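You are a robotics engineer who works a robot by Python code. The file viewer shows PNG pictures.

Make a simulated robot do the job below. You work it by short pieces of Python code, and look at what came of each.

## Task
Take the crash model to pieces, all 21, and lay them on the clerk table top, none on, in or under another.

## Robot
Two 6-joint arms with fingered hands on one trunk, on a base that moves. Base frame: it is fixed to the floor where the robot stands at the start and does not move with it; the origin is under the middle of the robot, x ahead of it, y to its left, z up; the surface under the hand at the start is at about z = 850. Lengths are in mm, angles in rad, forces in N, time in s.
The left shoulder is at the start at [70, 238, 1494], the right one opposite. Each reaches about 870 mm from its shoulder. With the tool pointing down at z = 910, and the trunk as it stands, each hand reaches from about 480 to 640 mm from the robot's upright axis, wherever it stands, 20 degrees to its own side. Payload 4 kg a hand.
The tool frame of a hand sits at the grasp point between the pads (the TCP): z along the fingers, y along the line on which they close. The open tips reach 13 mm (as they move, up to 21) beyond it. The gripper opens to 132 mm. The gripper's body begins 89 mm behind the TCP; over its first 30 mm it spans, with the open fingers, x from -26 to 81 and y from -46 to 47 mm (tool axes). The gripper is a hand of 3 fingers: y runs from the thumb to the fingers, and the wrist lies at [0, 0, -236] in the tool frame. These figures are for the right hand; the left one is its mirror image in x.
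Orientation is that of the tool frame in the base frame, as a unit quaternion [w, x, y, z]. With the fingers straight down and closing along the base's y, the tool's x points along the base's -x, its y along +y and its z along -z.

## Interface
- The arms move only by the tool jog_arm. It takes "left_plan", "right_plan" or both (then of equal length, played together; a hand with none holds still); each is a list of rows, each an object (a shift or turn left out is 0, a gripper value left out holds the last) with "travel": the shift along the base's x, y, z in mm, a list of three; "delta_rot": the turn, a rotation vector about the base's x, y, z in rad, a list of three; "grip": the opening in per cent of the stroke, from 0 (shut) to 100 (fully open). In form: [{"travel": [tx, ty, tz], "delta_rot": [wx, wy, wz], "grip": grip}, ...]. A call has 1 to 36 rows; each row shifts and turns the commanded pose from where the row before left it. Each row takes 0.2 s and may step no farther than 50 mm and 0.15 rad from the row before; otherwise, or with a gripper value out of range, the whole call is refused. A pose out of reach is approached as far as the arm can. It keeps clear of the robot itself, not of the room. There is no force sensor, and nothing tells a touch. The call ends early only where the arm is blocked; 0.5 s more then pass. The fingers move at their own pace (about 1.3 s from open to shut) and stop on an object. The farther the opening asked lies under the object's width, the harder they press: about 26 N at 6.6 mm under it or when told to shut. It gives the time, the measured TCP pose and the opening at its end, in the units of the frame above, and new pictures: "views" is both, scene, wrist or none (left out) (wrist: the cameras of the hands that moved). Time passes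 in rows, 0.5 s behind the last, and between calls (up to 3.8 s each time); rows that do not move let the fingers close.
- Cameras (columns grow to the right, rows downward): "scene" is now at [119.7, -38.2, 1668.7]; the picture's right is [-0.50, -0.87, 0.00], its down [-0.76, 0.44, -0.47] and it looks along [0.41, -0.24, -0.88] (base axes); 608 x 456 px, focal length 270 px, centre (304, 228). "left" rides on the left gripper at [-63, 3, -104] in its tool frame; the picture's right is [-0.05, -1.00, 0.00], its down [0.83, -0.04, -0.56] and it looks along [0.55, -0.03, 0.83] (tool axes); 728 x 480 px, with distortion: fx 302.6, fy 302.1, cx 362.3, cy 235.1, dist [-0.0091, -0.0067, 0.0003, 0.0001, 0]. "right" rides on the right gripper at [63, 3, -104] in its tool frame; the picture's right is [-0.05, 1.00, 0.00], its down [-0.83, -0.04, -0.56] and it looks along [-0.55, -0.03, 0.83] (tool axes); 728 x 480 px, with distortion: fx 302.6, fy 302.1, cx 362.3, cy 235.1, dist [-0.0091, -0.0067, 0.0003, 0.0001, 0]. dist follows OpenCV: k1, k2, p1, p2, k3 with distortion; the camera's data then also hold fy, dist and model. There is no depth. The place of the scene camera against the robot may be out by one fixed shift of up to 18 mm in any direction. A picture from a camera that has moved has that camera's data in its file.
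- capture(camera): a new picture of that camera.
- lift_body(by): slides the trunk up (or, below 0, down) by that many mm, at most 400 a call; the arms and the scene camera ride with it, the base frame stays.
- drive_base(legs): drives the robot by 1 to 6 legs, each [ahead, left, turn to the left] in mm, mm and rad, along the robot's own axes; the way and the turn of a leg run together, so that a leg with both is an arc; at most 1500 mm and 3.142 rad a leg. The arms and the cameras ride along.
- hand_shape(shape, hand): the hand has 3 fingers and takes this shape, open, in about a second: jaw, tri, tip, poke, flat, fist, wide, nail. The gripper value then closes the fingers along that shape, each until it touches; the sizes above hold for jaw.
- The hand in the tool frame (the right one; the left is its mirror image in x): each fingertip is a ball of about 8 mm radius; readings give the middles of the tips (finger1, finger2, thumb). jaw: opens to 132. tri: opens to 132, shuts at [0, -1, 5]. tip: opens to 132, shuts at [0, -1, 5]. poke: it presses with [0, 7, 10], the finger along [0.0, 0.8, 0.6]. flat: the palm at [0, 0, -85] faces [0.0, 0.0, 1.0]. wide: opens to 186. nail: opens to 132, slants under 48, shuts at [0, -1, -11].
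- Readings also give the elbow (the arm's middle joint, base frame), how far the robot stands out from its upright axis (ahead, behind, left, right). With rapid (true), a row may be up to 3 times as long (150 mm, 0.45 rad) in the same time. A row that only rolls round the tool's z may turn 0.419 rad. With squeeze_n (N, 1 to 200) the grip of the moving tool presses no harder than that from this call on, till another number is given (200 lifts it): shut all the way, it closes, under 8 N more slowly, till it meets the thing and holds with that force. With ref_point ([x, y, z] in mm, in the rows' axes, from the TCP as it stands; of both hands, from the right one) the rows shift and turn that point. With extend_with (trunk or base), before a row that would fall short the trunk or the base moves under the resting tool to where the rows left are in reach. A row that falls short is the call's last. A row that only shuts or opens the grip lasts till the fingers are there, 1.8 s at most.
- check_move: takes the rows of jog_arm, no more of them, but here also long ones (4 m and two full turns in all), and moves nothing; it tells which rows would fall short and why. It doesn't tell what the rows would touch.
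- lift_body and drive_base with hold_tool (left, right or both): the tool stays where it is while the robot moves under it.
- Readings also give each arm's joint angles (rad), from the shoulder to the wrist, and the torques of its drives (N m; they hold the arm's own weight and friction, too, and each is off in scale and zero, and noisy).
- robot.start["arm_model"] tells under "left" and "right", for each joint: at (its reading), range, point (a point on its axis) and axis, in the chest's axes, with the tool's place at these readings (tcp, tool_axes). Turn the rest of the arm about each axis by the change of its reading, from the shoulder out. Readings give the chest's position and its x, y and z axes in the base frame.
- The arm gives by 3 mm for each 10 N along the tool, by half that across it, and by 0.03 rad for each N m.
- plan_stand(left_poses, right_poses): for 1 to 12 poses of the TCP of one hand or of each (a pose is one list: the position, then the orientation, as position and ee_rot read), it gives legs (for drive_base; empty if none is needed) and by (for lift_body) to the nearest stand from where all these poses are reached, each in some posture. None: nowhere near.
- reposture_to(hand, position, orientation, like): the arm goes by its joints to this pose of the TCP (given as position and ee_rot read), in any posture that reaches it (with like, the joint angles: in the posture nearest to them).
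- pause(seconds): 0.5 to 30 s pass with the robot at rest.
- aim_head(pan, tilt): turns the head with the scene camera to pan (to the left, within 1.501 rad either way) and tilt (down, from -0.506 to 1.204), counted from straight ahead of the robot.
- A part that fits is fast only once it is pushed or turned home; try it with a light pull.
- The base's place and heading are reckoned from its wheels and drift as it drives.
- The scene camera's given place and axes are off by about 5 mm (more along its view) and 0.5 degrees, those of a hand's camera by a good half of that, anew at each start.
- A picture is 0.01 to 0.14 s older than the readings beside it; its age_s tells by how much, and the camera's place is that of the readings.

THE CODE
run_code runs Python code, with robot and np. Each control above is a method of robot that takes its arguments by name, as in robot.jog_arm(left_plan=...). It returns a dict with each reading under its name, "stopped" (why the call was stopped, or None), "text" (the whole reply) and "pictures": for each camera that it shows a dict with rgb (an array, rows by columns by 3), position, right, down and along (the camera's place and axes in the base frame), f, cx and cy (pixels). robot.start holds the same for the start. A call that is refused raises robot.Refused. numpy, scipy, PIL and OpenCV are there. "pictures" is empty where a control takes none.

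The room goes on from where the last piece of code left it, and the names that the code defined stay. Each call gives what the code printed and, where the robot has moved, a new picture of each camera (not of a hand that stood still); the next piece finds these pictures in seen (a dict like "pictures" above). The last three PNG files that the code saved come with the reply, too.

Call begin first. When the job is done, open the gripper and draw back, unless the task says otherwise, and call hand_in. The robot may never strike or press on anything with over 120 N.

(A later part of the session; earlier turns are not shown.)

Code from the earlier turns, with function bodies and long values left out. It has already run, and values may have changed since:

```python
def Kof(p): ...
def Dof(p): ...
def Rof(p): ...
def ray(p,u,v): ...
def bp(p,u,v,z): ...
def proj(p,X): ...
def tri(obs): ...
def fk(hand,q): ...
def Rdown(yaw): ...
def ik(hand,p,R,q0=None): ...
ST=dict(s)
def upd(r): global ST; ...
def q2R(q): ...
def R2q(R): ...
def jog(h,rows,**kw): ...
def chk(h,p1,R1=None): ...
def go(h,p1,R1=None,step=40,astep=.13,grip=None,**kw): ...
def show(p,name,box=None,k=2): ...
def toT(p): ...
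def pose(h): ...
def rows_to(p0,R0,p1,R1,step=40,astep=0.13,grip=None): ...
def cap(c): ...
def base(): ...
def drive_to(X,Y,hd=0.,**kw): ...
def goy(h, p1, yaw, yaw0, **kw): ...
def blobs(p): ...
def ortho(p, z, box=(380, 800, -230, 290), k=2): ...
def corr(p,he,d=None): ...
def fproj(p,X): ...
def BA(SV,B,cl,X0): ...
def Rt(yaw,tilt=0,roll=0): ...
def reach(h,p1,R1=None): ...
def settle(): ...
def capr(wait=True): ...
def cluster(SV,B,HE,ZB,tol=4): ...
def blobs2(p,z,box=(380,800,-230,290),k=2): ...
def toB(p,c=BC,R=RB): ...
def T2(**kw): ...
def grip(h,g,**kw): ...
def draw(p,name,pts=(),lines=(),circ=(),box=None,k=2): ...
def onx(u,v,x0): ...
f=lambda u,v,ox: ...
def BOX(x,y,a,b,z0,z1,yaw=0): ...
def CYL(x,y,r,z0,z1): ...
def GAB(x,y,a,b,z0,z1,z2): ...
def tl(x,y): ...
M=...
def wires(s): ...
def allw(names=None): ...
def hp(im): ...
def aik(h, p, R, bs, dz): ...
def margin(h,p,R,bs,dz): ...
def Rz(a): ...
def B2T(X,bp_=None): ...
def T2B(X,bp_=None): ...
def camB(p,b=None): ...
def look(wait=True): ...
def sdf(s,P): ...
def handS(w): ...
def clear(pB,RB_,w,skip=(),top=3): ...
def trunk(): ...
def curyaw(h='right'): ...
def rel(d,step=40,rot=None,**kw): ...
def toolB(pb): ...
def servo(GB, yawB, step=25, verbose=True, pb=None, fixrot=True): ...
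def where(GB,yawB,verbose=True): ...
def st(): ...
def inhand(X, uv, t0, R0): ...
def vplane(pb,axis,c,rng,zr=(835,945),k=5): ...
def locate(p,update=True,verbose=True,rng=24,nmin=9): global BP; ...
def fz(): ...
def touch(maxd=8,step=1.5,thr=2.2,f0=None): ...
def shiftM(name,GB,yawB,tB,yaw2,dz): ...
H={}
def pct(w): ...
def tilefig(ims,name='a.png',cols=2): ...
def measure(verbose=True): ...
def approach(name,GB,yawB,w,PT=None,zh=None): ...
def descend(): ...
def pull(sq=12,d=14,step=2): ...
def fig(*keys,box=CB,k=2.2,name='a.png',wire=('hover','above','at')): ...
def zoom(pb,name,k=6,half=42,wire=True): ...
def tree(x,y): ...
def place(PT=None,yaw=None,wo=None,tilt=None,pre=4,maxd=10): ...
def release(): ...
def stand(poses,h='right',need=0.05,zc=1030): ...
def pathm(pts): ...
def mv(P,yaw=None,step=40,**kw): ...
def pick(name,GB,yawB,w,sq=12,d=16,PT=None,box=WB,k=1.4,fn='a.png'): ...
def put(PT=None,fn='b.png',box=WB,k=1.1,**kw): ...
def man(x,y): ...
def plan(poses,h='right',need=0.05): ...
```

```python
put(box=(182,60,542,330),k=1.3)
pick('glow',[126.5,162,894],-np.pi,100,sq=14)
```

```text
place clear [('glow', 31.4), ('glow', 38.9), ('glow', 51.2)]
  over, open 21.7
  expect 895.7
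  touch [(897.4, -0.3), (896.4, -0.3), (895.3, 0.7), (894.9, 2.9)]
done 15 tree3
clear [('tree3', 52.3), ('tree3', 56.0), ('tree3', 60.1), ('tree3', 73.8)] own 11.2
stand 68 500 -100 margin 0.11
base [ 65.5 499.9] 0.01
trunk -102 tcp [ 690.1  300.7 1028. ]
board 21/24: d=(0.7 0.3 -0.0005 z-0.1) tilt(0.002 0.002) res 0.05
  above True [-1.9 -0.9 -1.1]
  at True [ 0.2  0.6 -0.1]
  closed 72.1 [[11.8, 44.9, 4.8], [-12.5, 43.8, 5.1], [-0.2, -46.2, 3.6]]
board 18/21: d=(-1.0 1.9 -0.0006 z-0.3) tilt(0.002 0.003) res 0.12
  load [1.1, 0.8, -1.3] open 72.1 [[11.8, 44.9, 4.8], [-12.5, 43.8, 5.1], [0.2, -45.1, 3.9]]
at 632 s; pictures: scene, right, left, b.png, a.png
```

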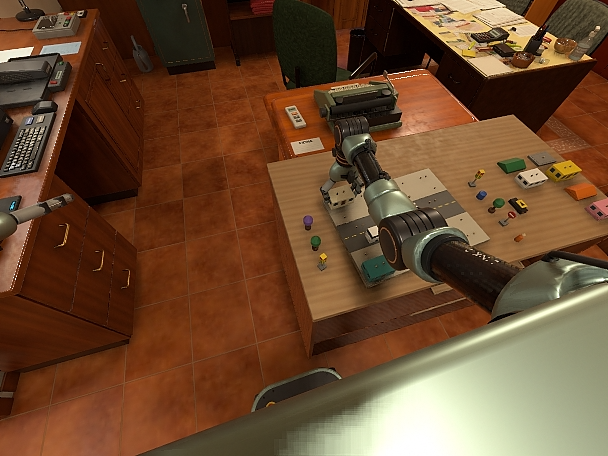

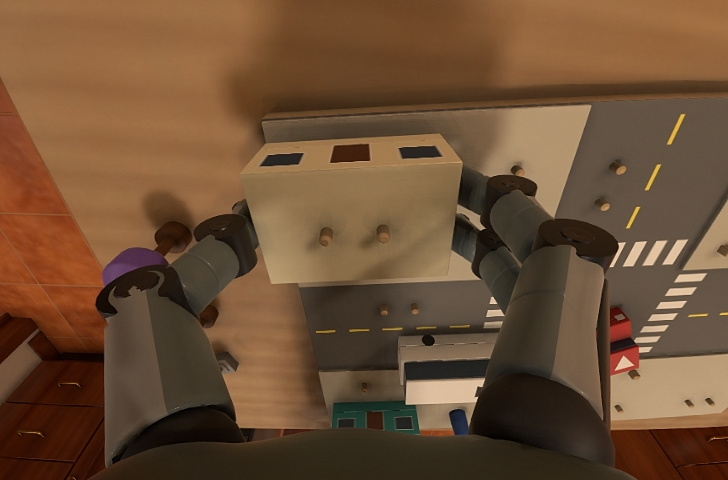

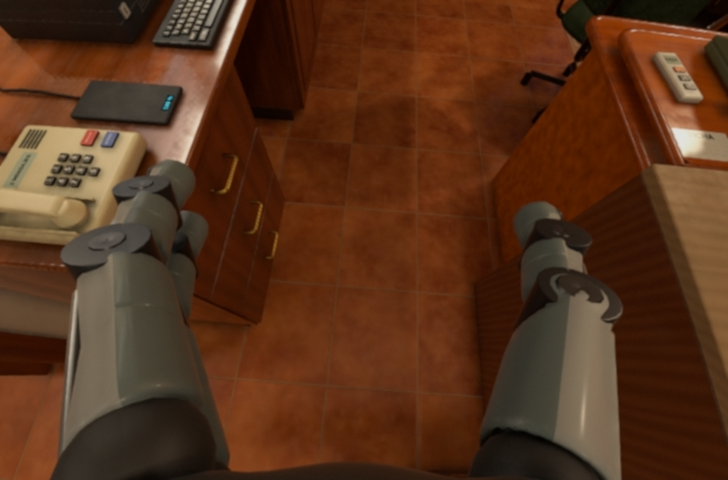

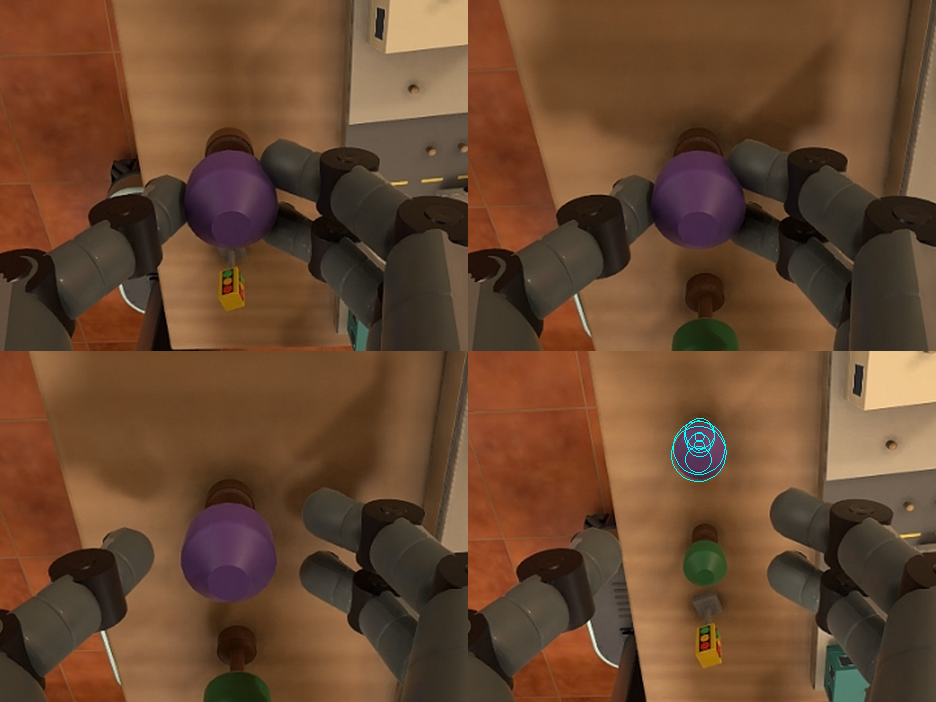

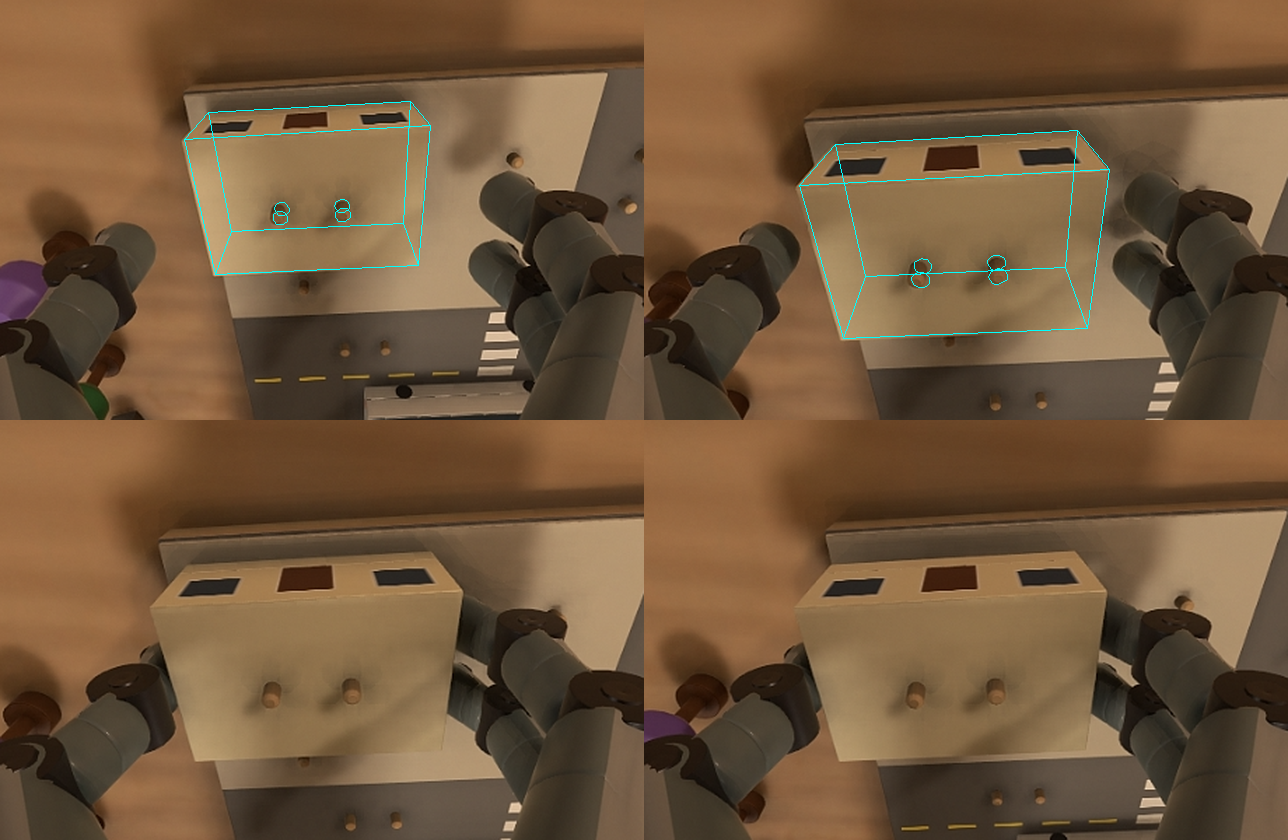

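```python
put((505,-478),wo=96)
pick('bus',[-25,80,890],-np.pi/2,48,sq=14,d=16,box=(182,40,542,340),k=1.7)
```

```text
place clear [('oroof', 21.1), ('oroof', 28.7), ('oroof', 42.2)]
stand 68 160 -103 margin 0.11
base [ 71.2 157.1] 0.008
trunk -103 tcp [ 689.3 -123.6 1020.4]
locate: too few 0
  over, open 72.1
  expect 875.9
  touch [(877.8, 0.1), (876.3, 0.1), (875.5, 1.4), (875.2, 3.4)]
locate: too few 0
done 16 glow
clear [('bman', 40.7), ('teal', 44.8), ('teal', 50.7), ('teal', 66.4)] own 9.2
stand 0 300 -40 margin 0.1
base [  1.3 302.8] 0.006
trunk -40 tcp [ 478.3 -260.3 1029.3]
board 26/26: d=(2.0 -4.1 -0.0024 z0.5) tilt(-0.003 -0.001) res 0.08
  above True [-0.1  0.1 -0.8]
  at True [-1.5 -0.4 -1. ]
  at True [0.4 0.6 0.1]
  closed 27.9 [[12.1, 22.3, 4.5], [-11.7, 21.4, 5.8], [-0.1, -22.0, 4.2]]
board 19/20: d=(0.2 -0.2 0.0018 z0.2) tilt(0.001 0.002) res 0.13
  load [-1.0, -1.7, -1.1] open 27.9 [[12.1, 22.3, 4.5], [-11.7, 21.4, 5.8], [-0.1, -22.0, 4.2]]
at 674 s; pictures: scene, right, left, b.png, a.png
```

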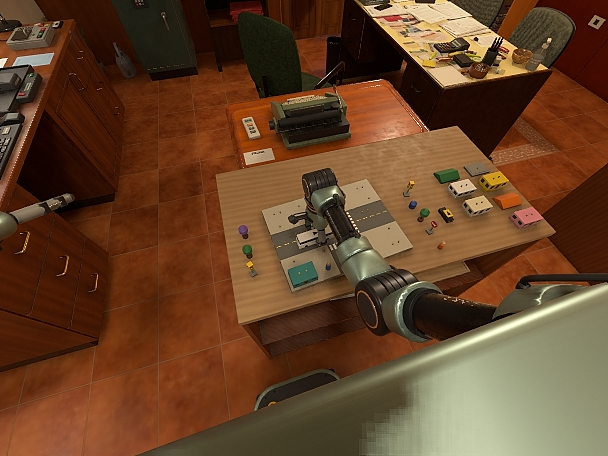

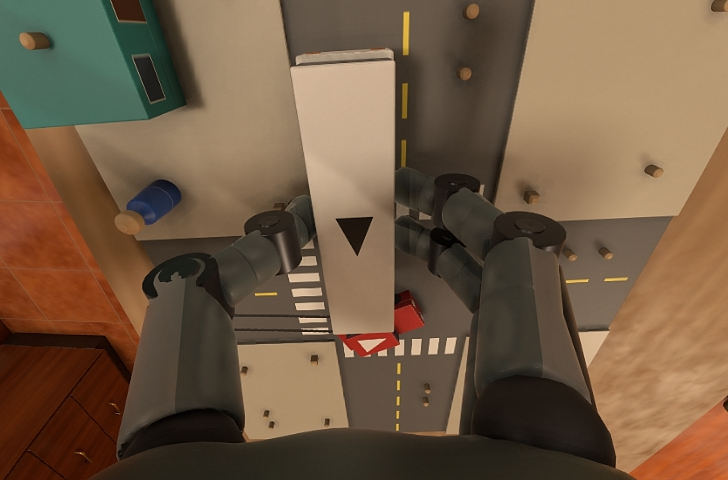

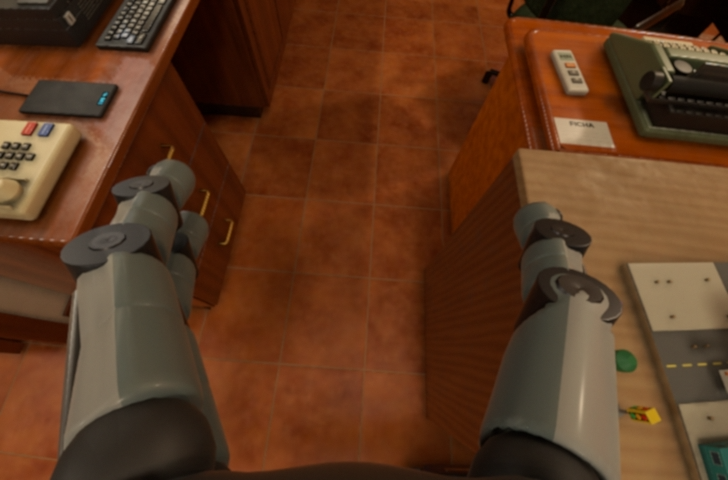

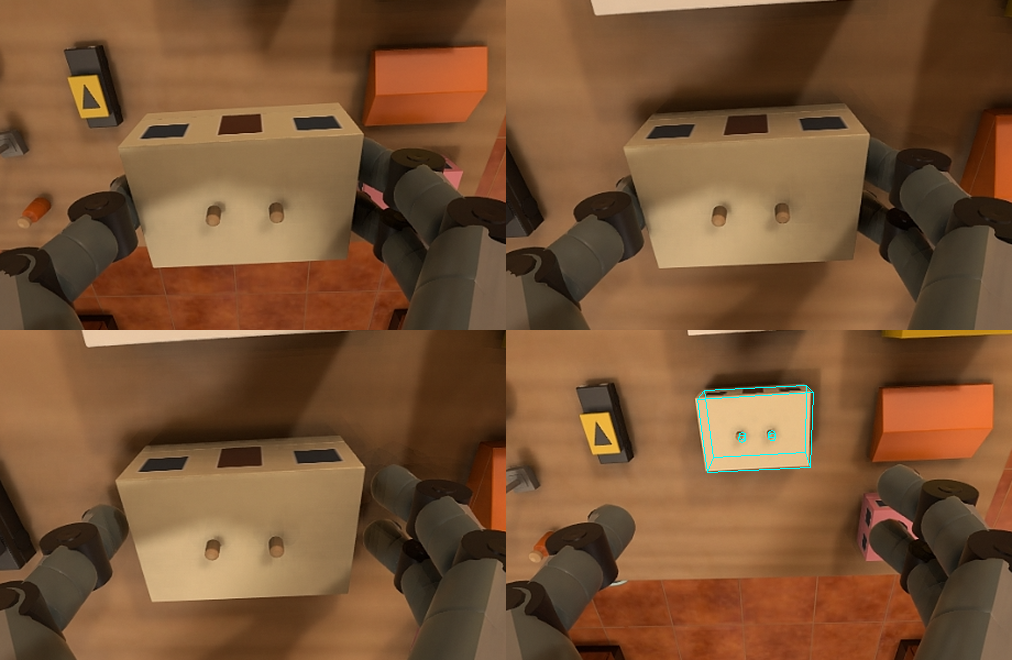

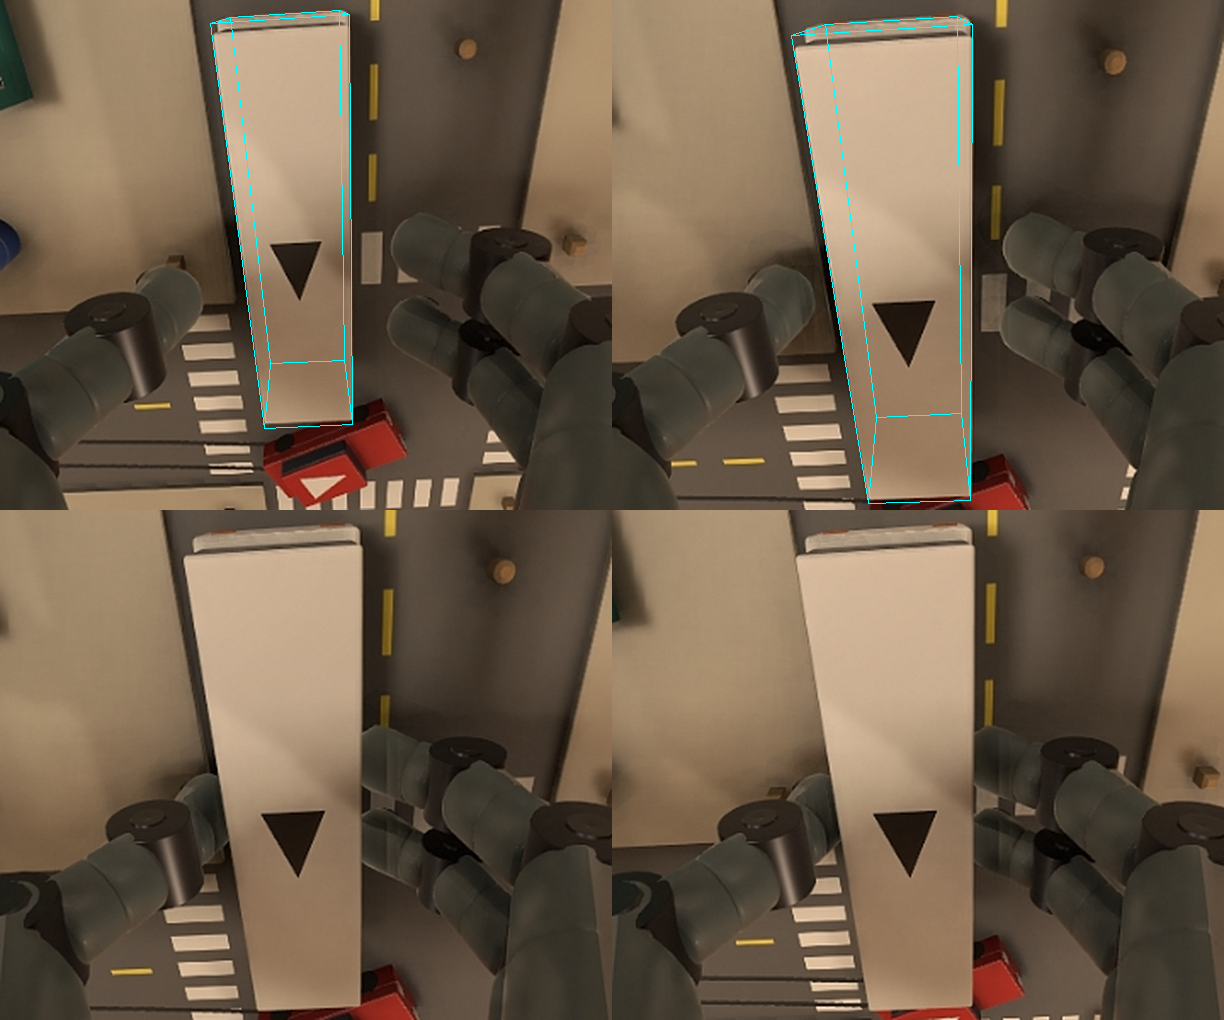

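```python
put((640,-364),yaw=-np.pi,wo=44,box=(182,20,542,340),k=1.2)
approach('red',[-19.3,-26,882.3],0.44,38)
fig('hover','above',k=2.4)
```

```text
place clear [('tl1', 15.3), ('tl1', 19.4), ('tl1', 26.0)]
stand 68 100 -120 margin 0.1
base [72.3 97.3] 0.007
trunk -120 tcp [ 709.3 -101.9 1018. ]
  over, open 27.9
  expect 873.7
  touch [(875.1, 0.5), (874.4, 1.7), (874.2, 4.7)]
done 17 bus
clear [('bman', 86.3), ('bman', 90.9), ('bman', 95.9), ('bman', 106.7)] own 7.2
stand 0 200 -40 margin 0.12
base [ -4.7 195.9] 0.007
trunk -41 tcp [ 580.3 -259.4 1033.4]
board 28/28: d=(-1.6 -2.6 -0.0008 z0.2) tilt(-0.000 -0.000) res 0.08
  above True [ 0.9 -1.   0.1]
at 708 s; pictures: scene, right, left, b.png, a.png
```

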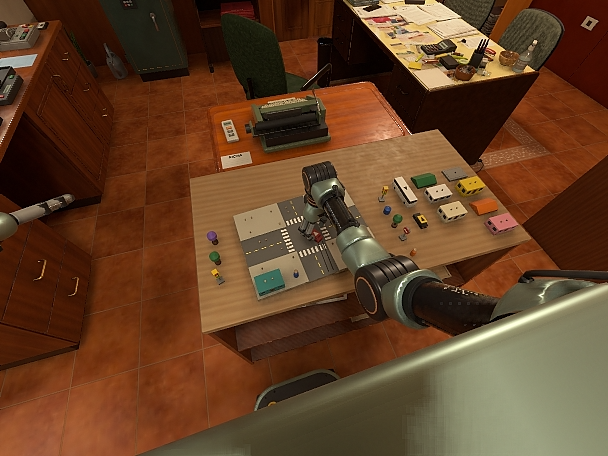

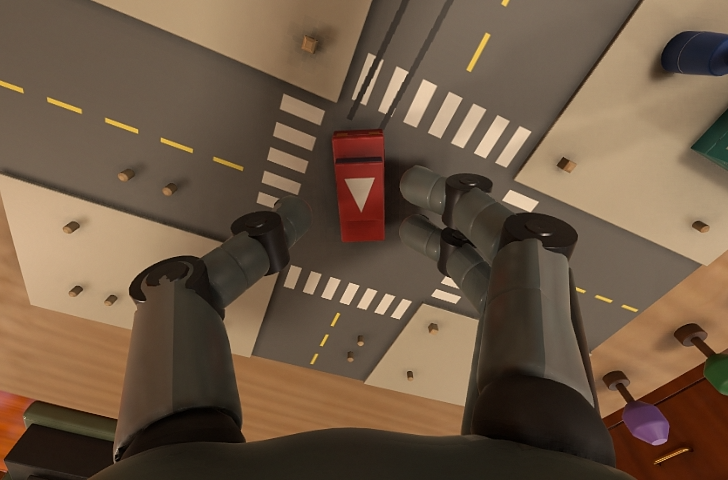

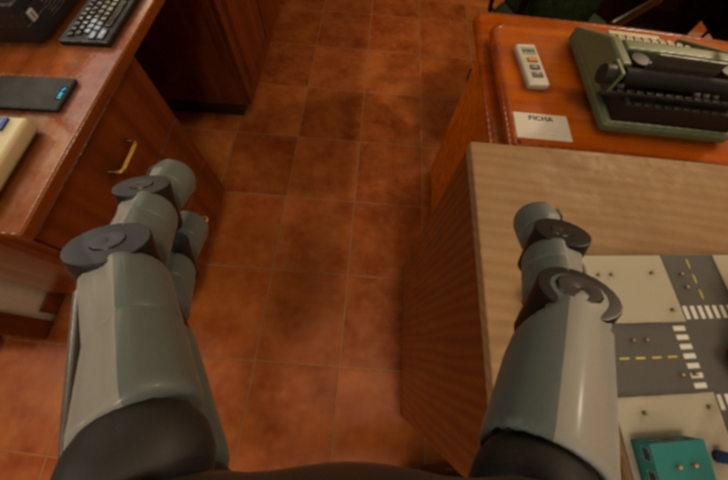

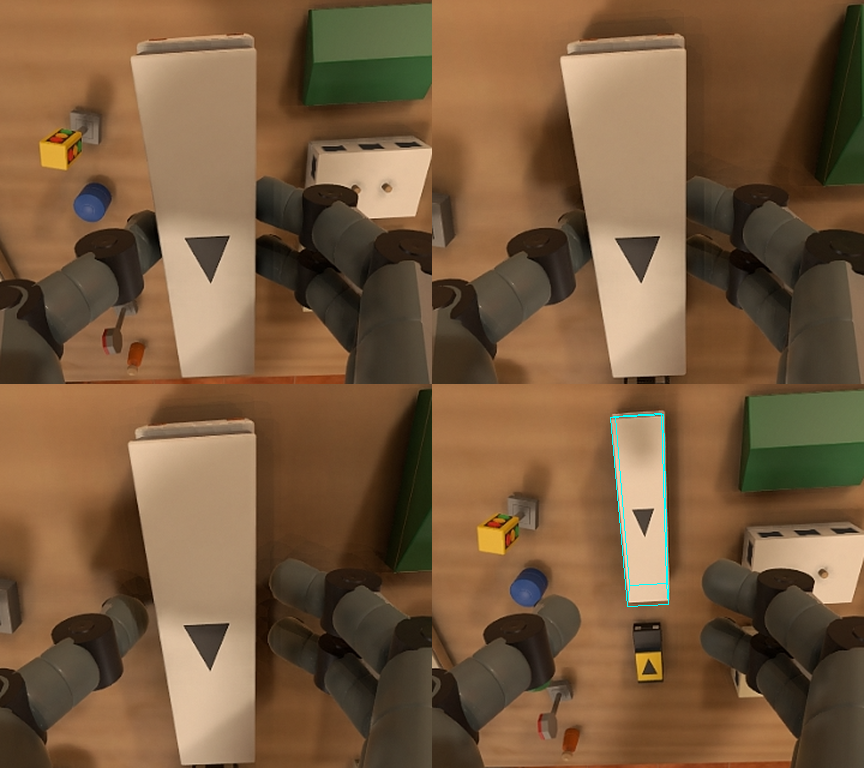

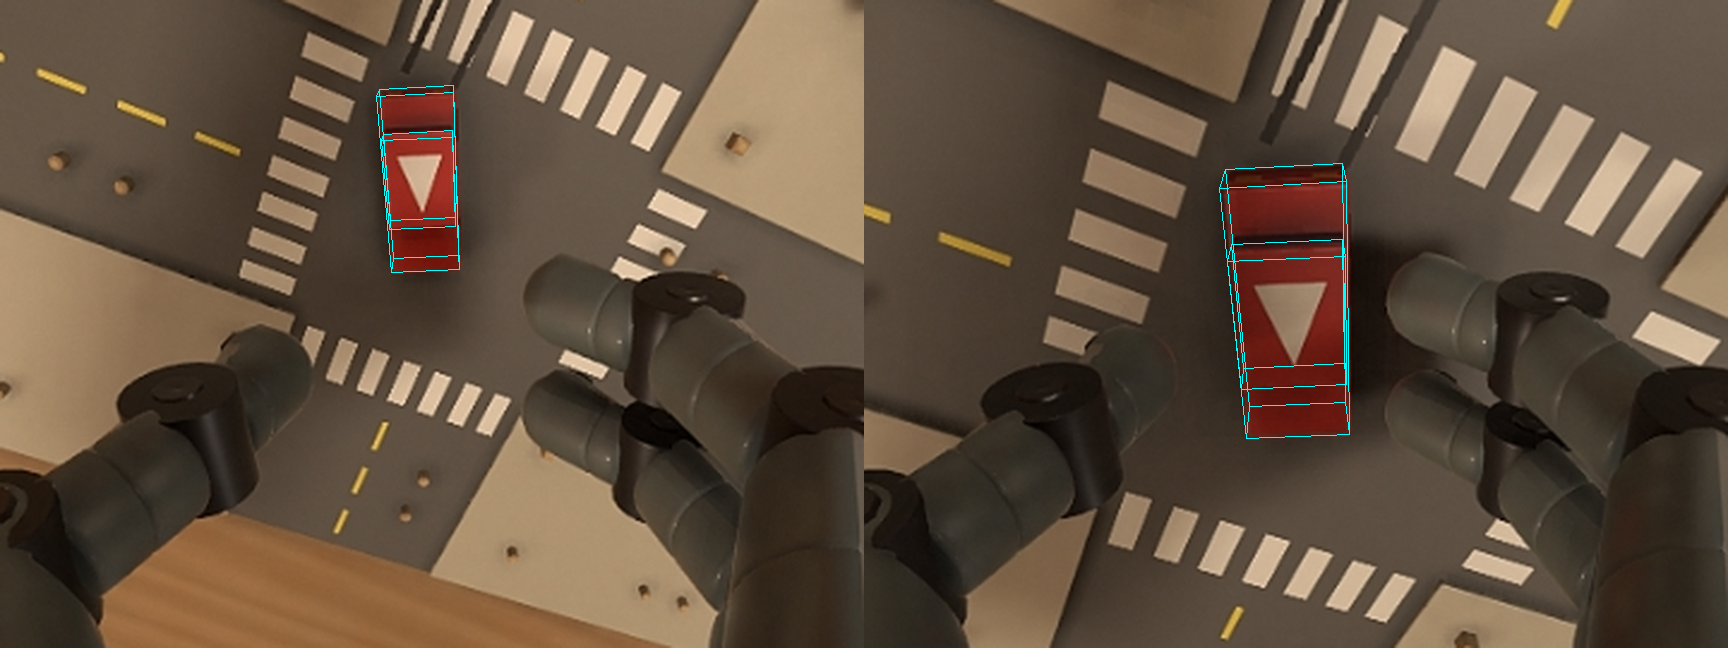

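```python
descend(); pull(10,d=14); fig('at','closed','up',box=(232,90,492,290),k=2.2)
```

```text
at True [ 0.3  1.1 -0.9]
  closed 20.3 [[12.7, 16.5, 5.0], [-12.2, 16.8, 5.1], [0.6, -18.8, 3.6]]
board 29/30: d=(-2.0 1.1 0.0019 z0.7) tilt(-0.002 -0.001) res 0.18
  load [-0.6, -1.5, -1.0] open 20.3 [[12.7, 16.5, 5.0], [-12.2, 16.8, 5.1], [0.6, -18.8, 3.6]]
at 714 s; pictures: scene, right, a.png
```

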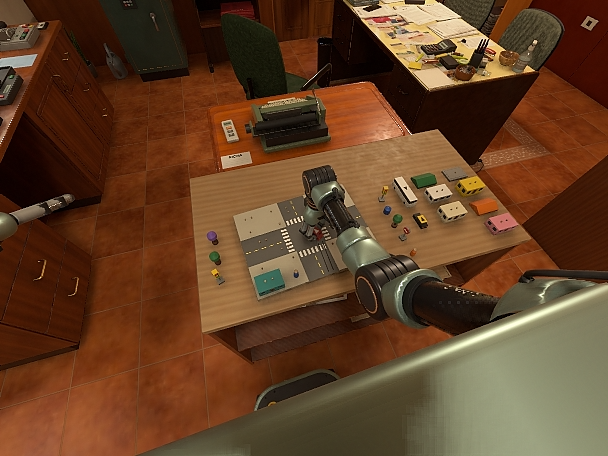

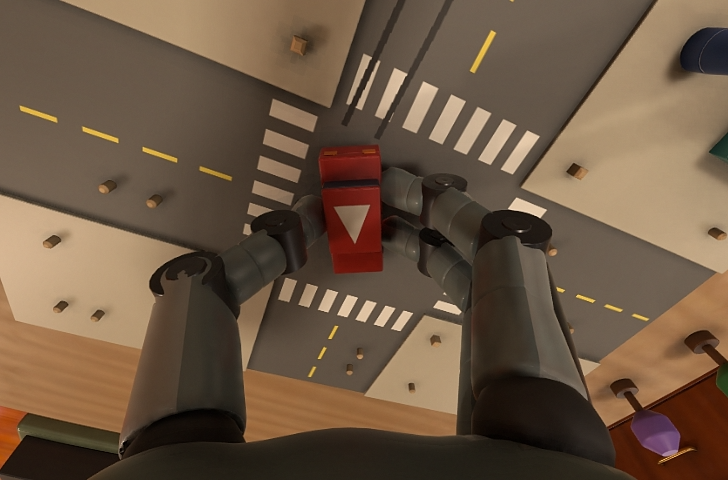

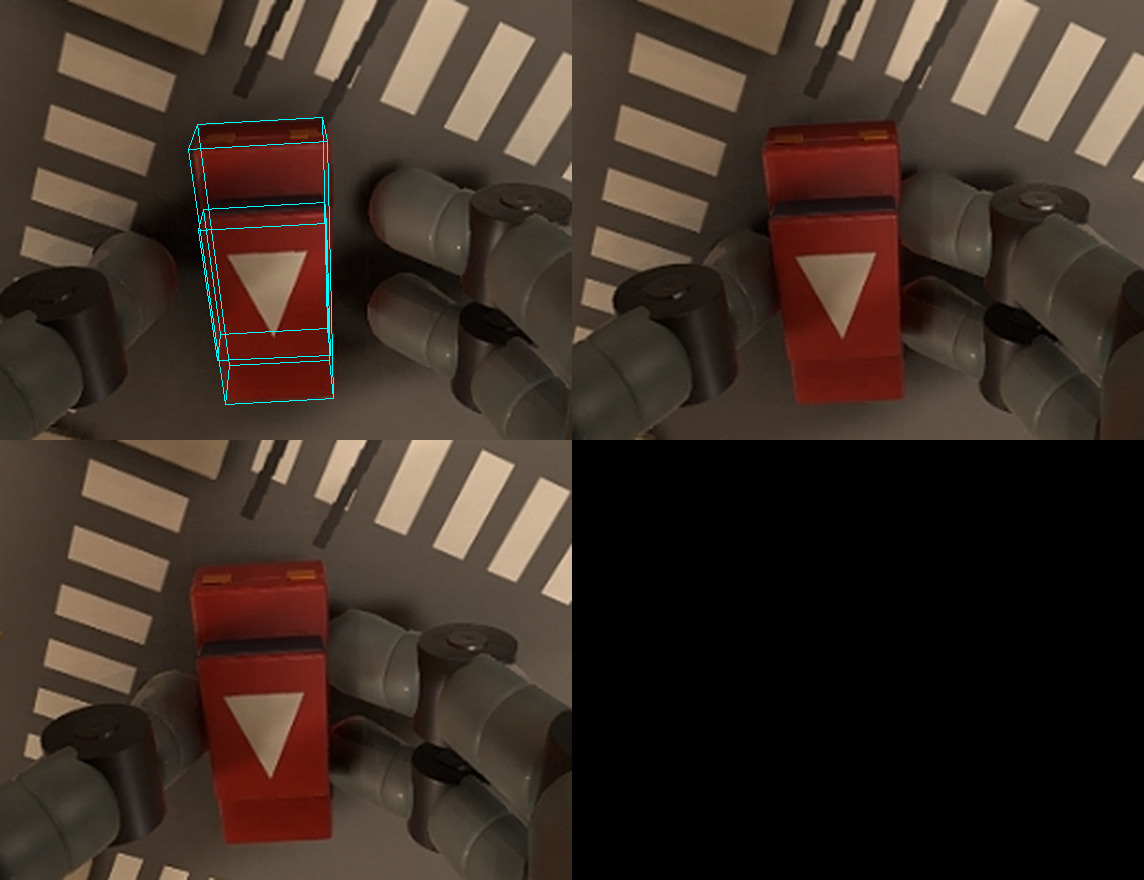

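```python
put((422,-360),yaw=0,wo=40,box=(182,60,542,330),k=1.3)
approach('bman',[-128.3-3,80,886],-np.pi/2,36); descend()
fig('above','at',box=(262,130,462,280),k=4)
```

```text
place clear [('oman', 27.6), ('oman', 34.3), ('stop', 40.9)]
  over, open 20.3
  expect 865.0
  touch [(869.5, -0.5), (867.0, -1.0), (866.6, -0.7), (866.5, 1.6), (866.0, 3.0)]
done 18 red
clear [('teal', 22.0), ('teal', 22.0), ('teal', 24.1), ('teal', 41.8)] own 10.4
stand -5 320 0 margin 0.11
base [ -3.5 323.7] 0.005
trunk 0 tcp [ 475.2 -219.9 1030.2]
board 22/22: d=(-1.2 -1.1 -0.0042 z-0.2) tilt(-0.001 0.000) res 0.05
  above True [-0.  -1.4  0.2]
  at True [ 0.2 -1.  -0.4]
at 744 s; pictures: scene, right, left, b.png, a.png
```

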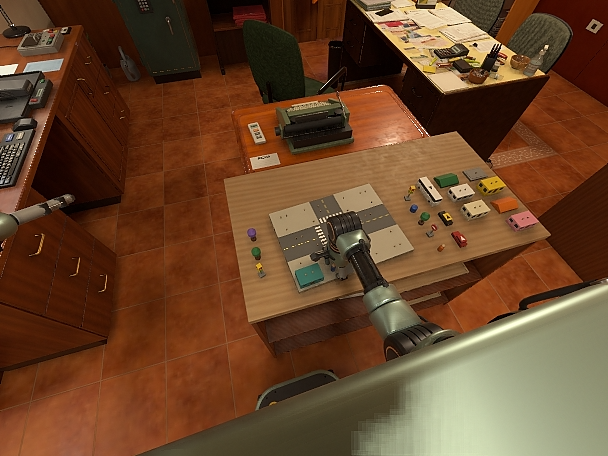

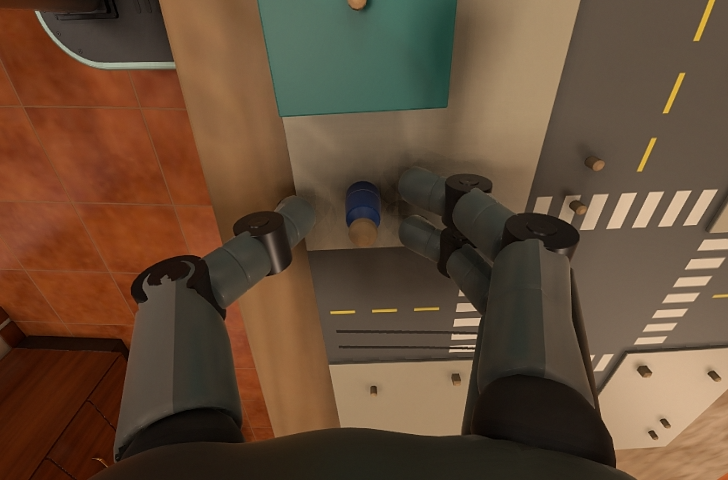

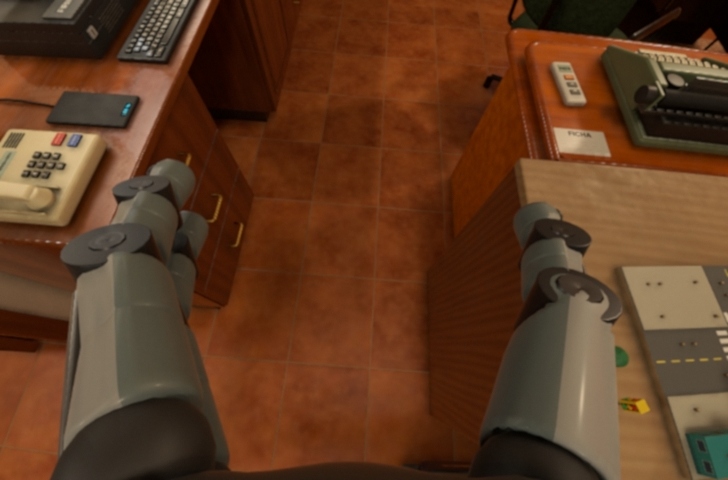

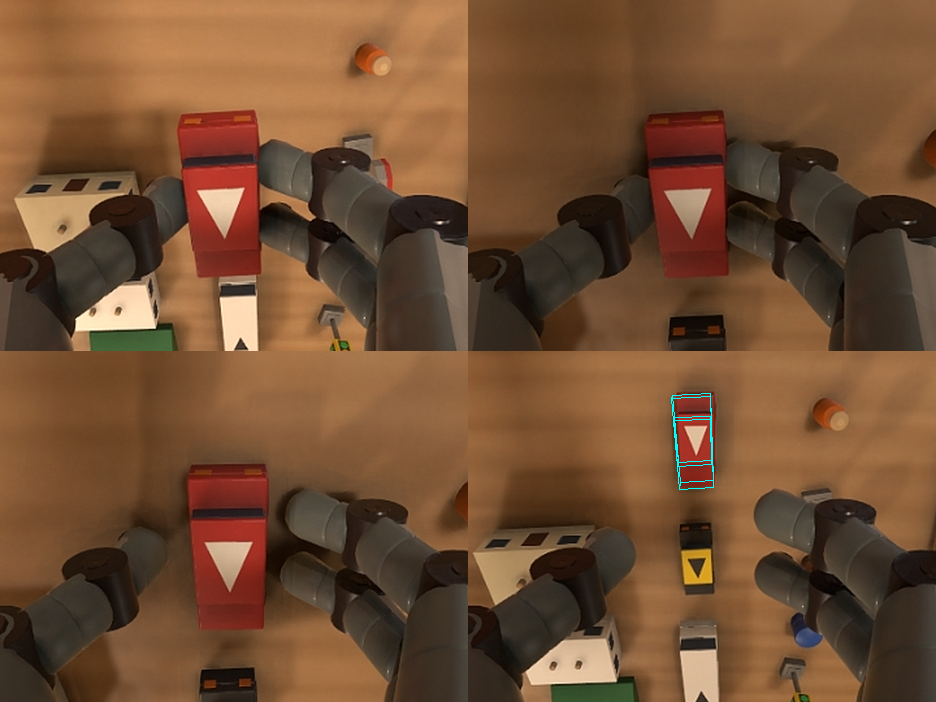

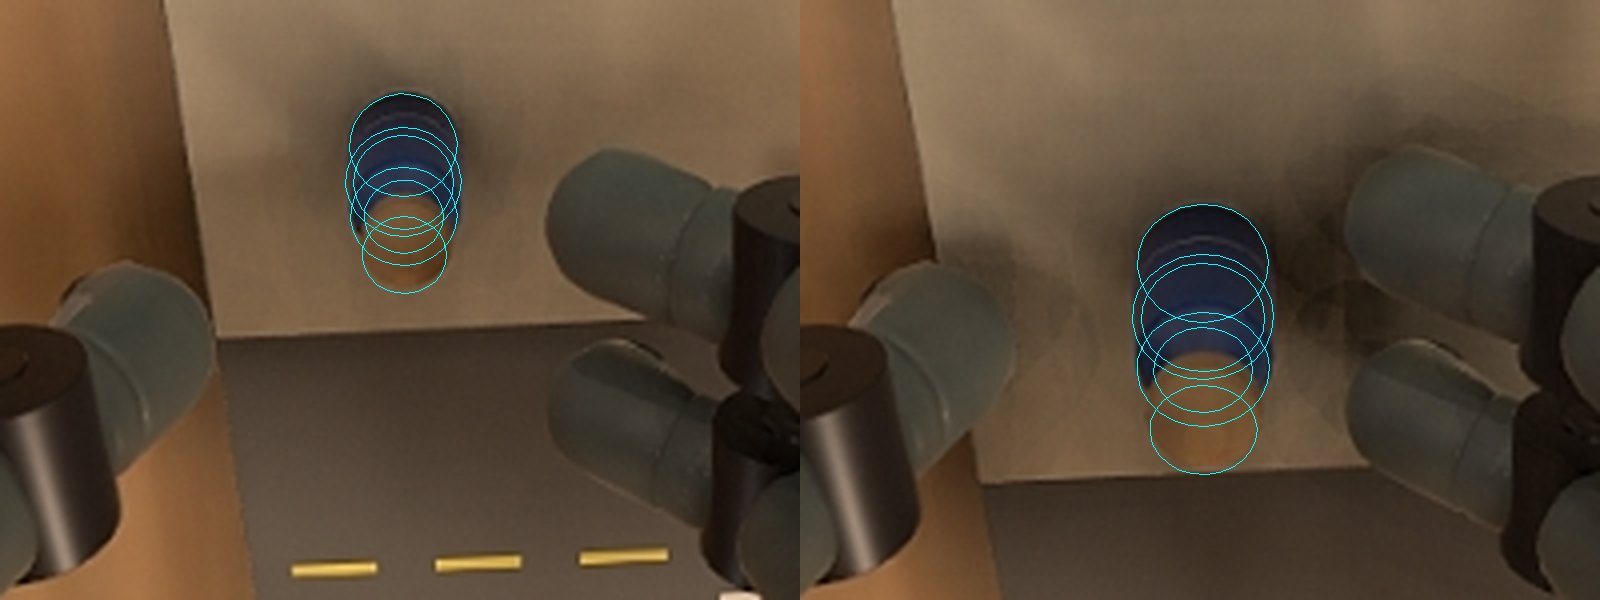

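```python
pull(5,d=14); fig('closed','up',box=(262,130,462,280),k=4)
print(plan([([445,330,865],Rt(0)),([445,330,1015],Rt(0))]))
```

```text
closed 7.7 [[11.5, 14.6, 5.1], [-11.3, 6.4, 4.9], [0.2, -11.9, 4.5]]
board 19/19: d=(1.5 -0.5 0.0039 z0.1) tilt(-0.002 0.004) res 0.10
  load [1.3, -0.1, 0.8] open 6.4 [[11.8, 12.8, 4.6], [-12.1, 5.9, 5.0], [0.2, -11.9, 4.5]]
(np.float64(0.5247058233839698), -3, np.float64(540.0), np.float64(0.0), np.float64(0.11324880562593953))
at 750 s; pictures: scene, right, a.png
```

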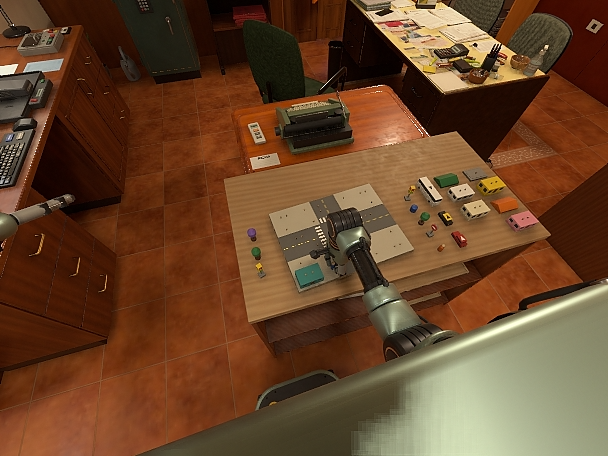

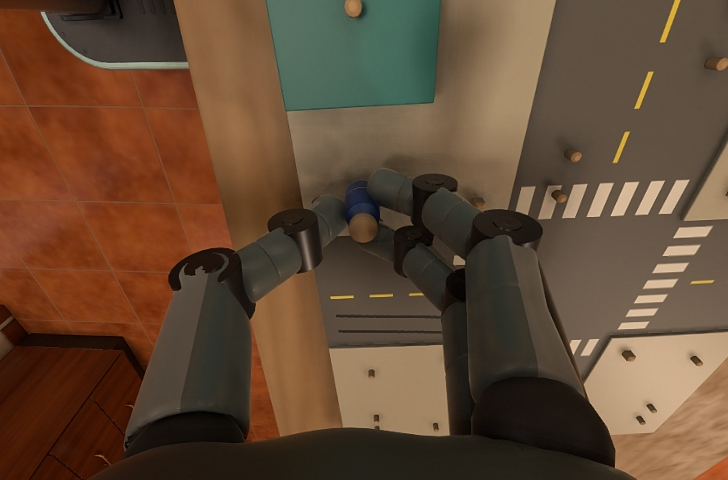

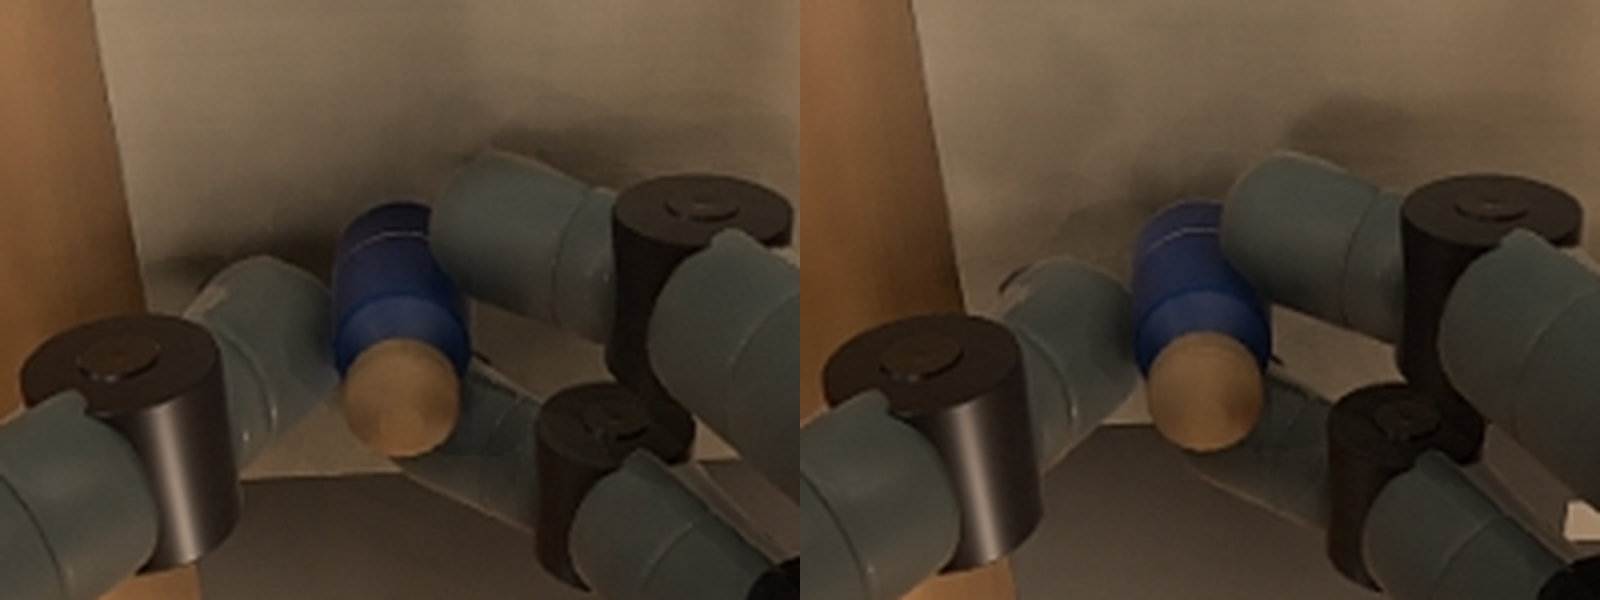

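```python
upd(robot.pause(seconds=5)); H['mid']=camB(look()); print(ST['right_opening'],ST['right_fingertips']); fig('up','mid',box=(262,130,462,280),k=4)
```

```text
6.5 [[11.8, 12.8, 4.6], [-12.1, 5.9, 5.0], [0.2, -11.9, 4.5]]
at 755 s; pictures: scene, a.png
```

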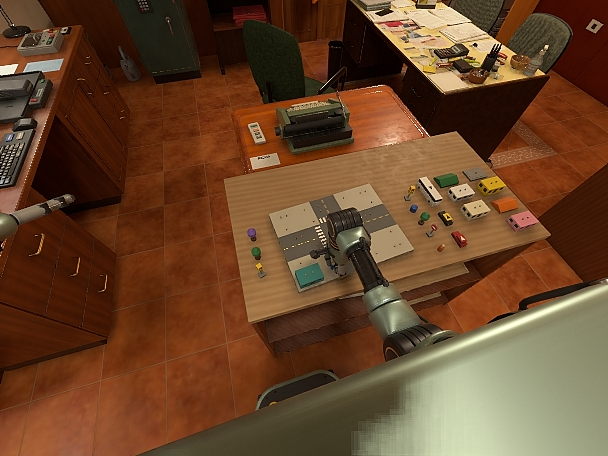

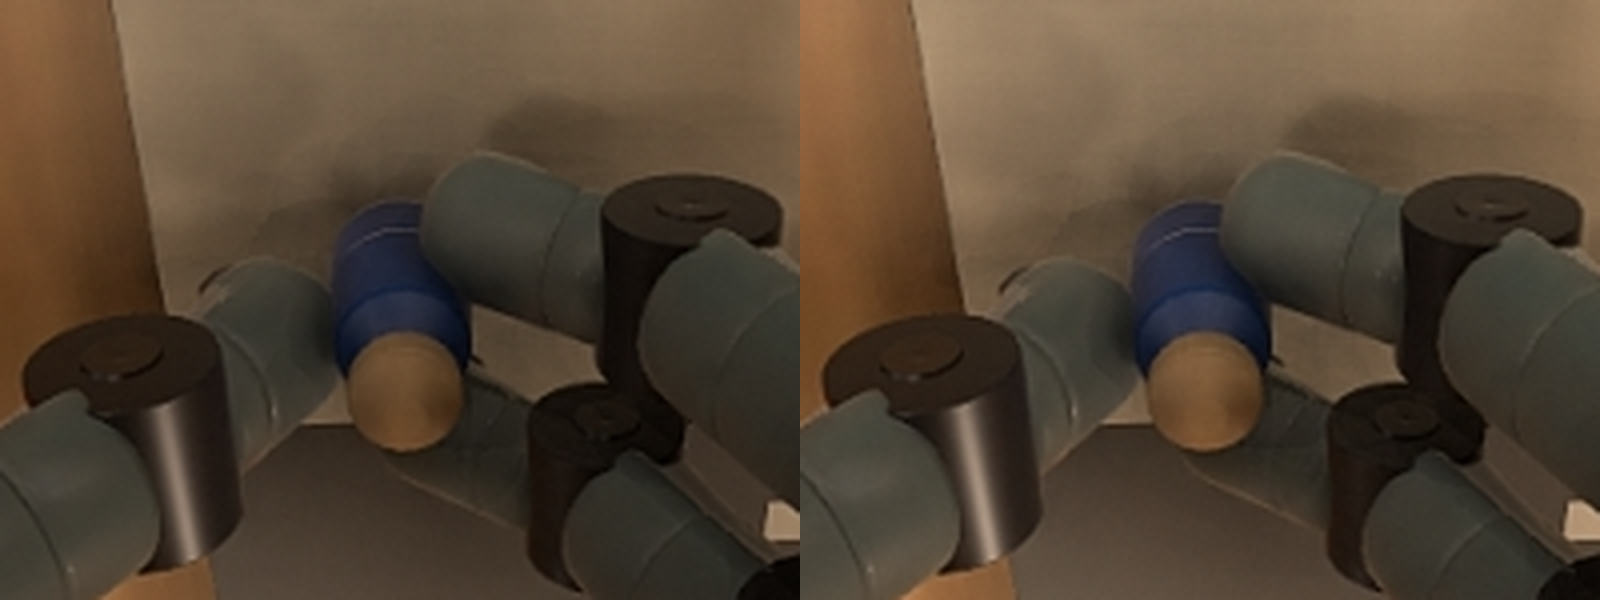

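```python
put((445,328),yaw=0,box=(232,60,492,280),k=1.8)
M['teal']+=[CYL(-126.5,162+s_*10.5,2.5,902,909) for s_ in(1,-1)]
pick('teal',[-126.5,162,894],0,98,sq=14)
```

```text
place clear [('teal', 32.5), ('tl2', 33.9), ('tl2', 33.7)]
stand -3 540 0 margin 0.11
base [ -5.4 543.9] -0.003
trunk 0 tcp [ 476.2  324.  1020.4]
  over, open 5.0
  expect 867.6
  touch [(870.3, 1.1), (868.3, 0.7), (867.7, 0.3), (867.5, 2.8)]
done 19 bman
clear [('bman', 63.6), ('bman', 68.4), ('bman', 73.8), ('tl2', 87.8)] own 10.2
board 35/35: d=(1.0 0.3 0.0009 z-0.7) tilt(-0.002 0.002) res 0.09
  above True [-1.2 -1.7 -1.4]
  at True [-0.8 -0.6  0.3]
  closed 72.2 [[11.4, 45.1, 5.3], [-11.8, 45.2, 5.1], [0.5, -44.7, 3.9]]
board 23/23: d=(0.6 0.3 0.0018 z-0.1) tilt(-0.001 -0.001) res 0.12
  load [1.3, 0.1, -1.1] open 72.2 [[11.4, 45.1, 5.3], [-11.8, 45.2, 5.1], [0.5, -44.7, 3.9]]
at 786 s; pictures: scene, right, left, b.png, a.png
```

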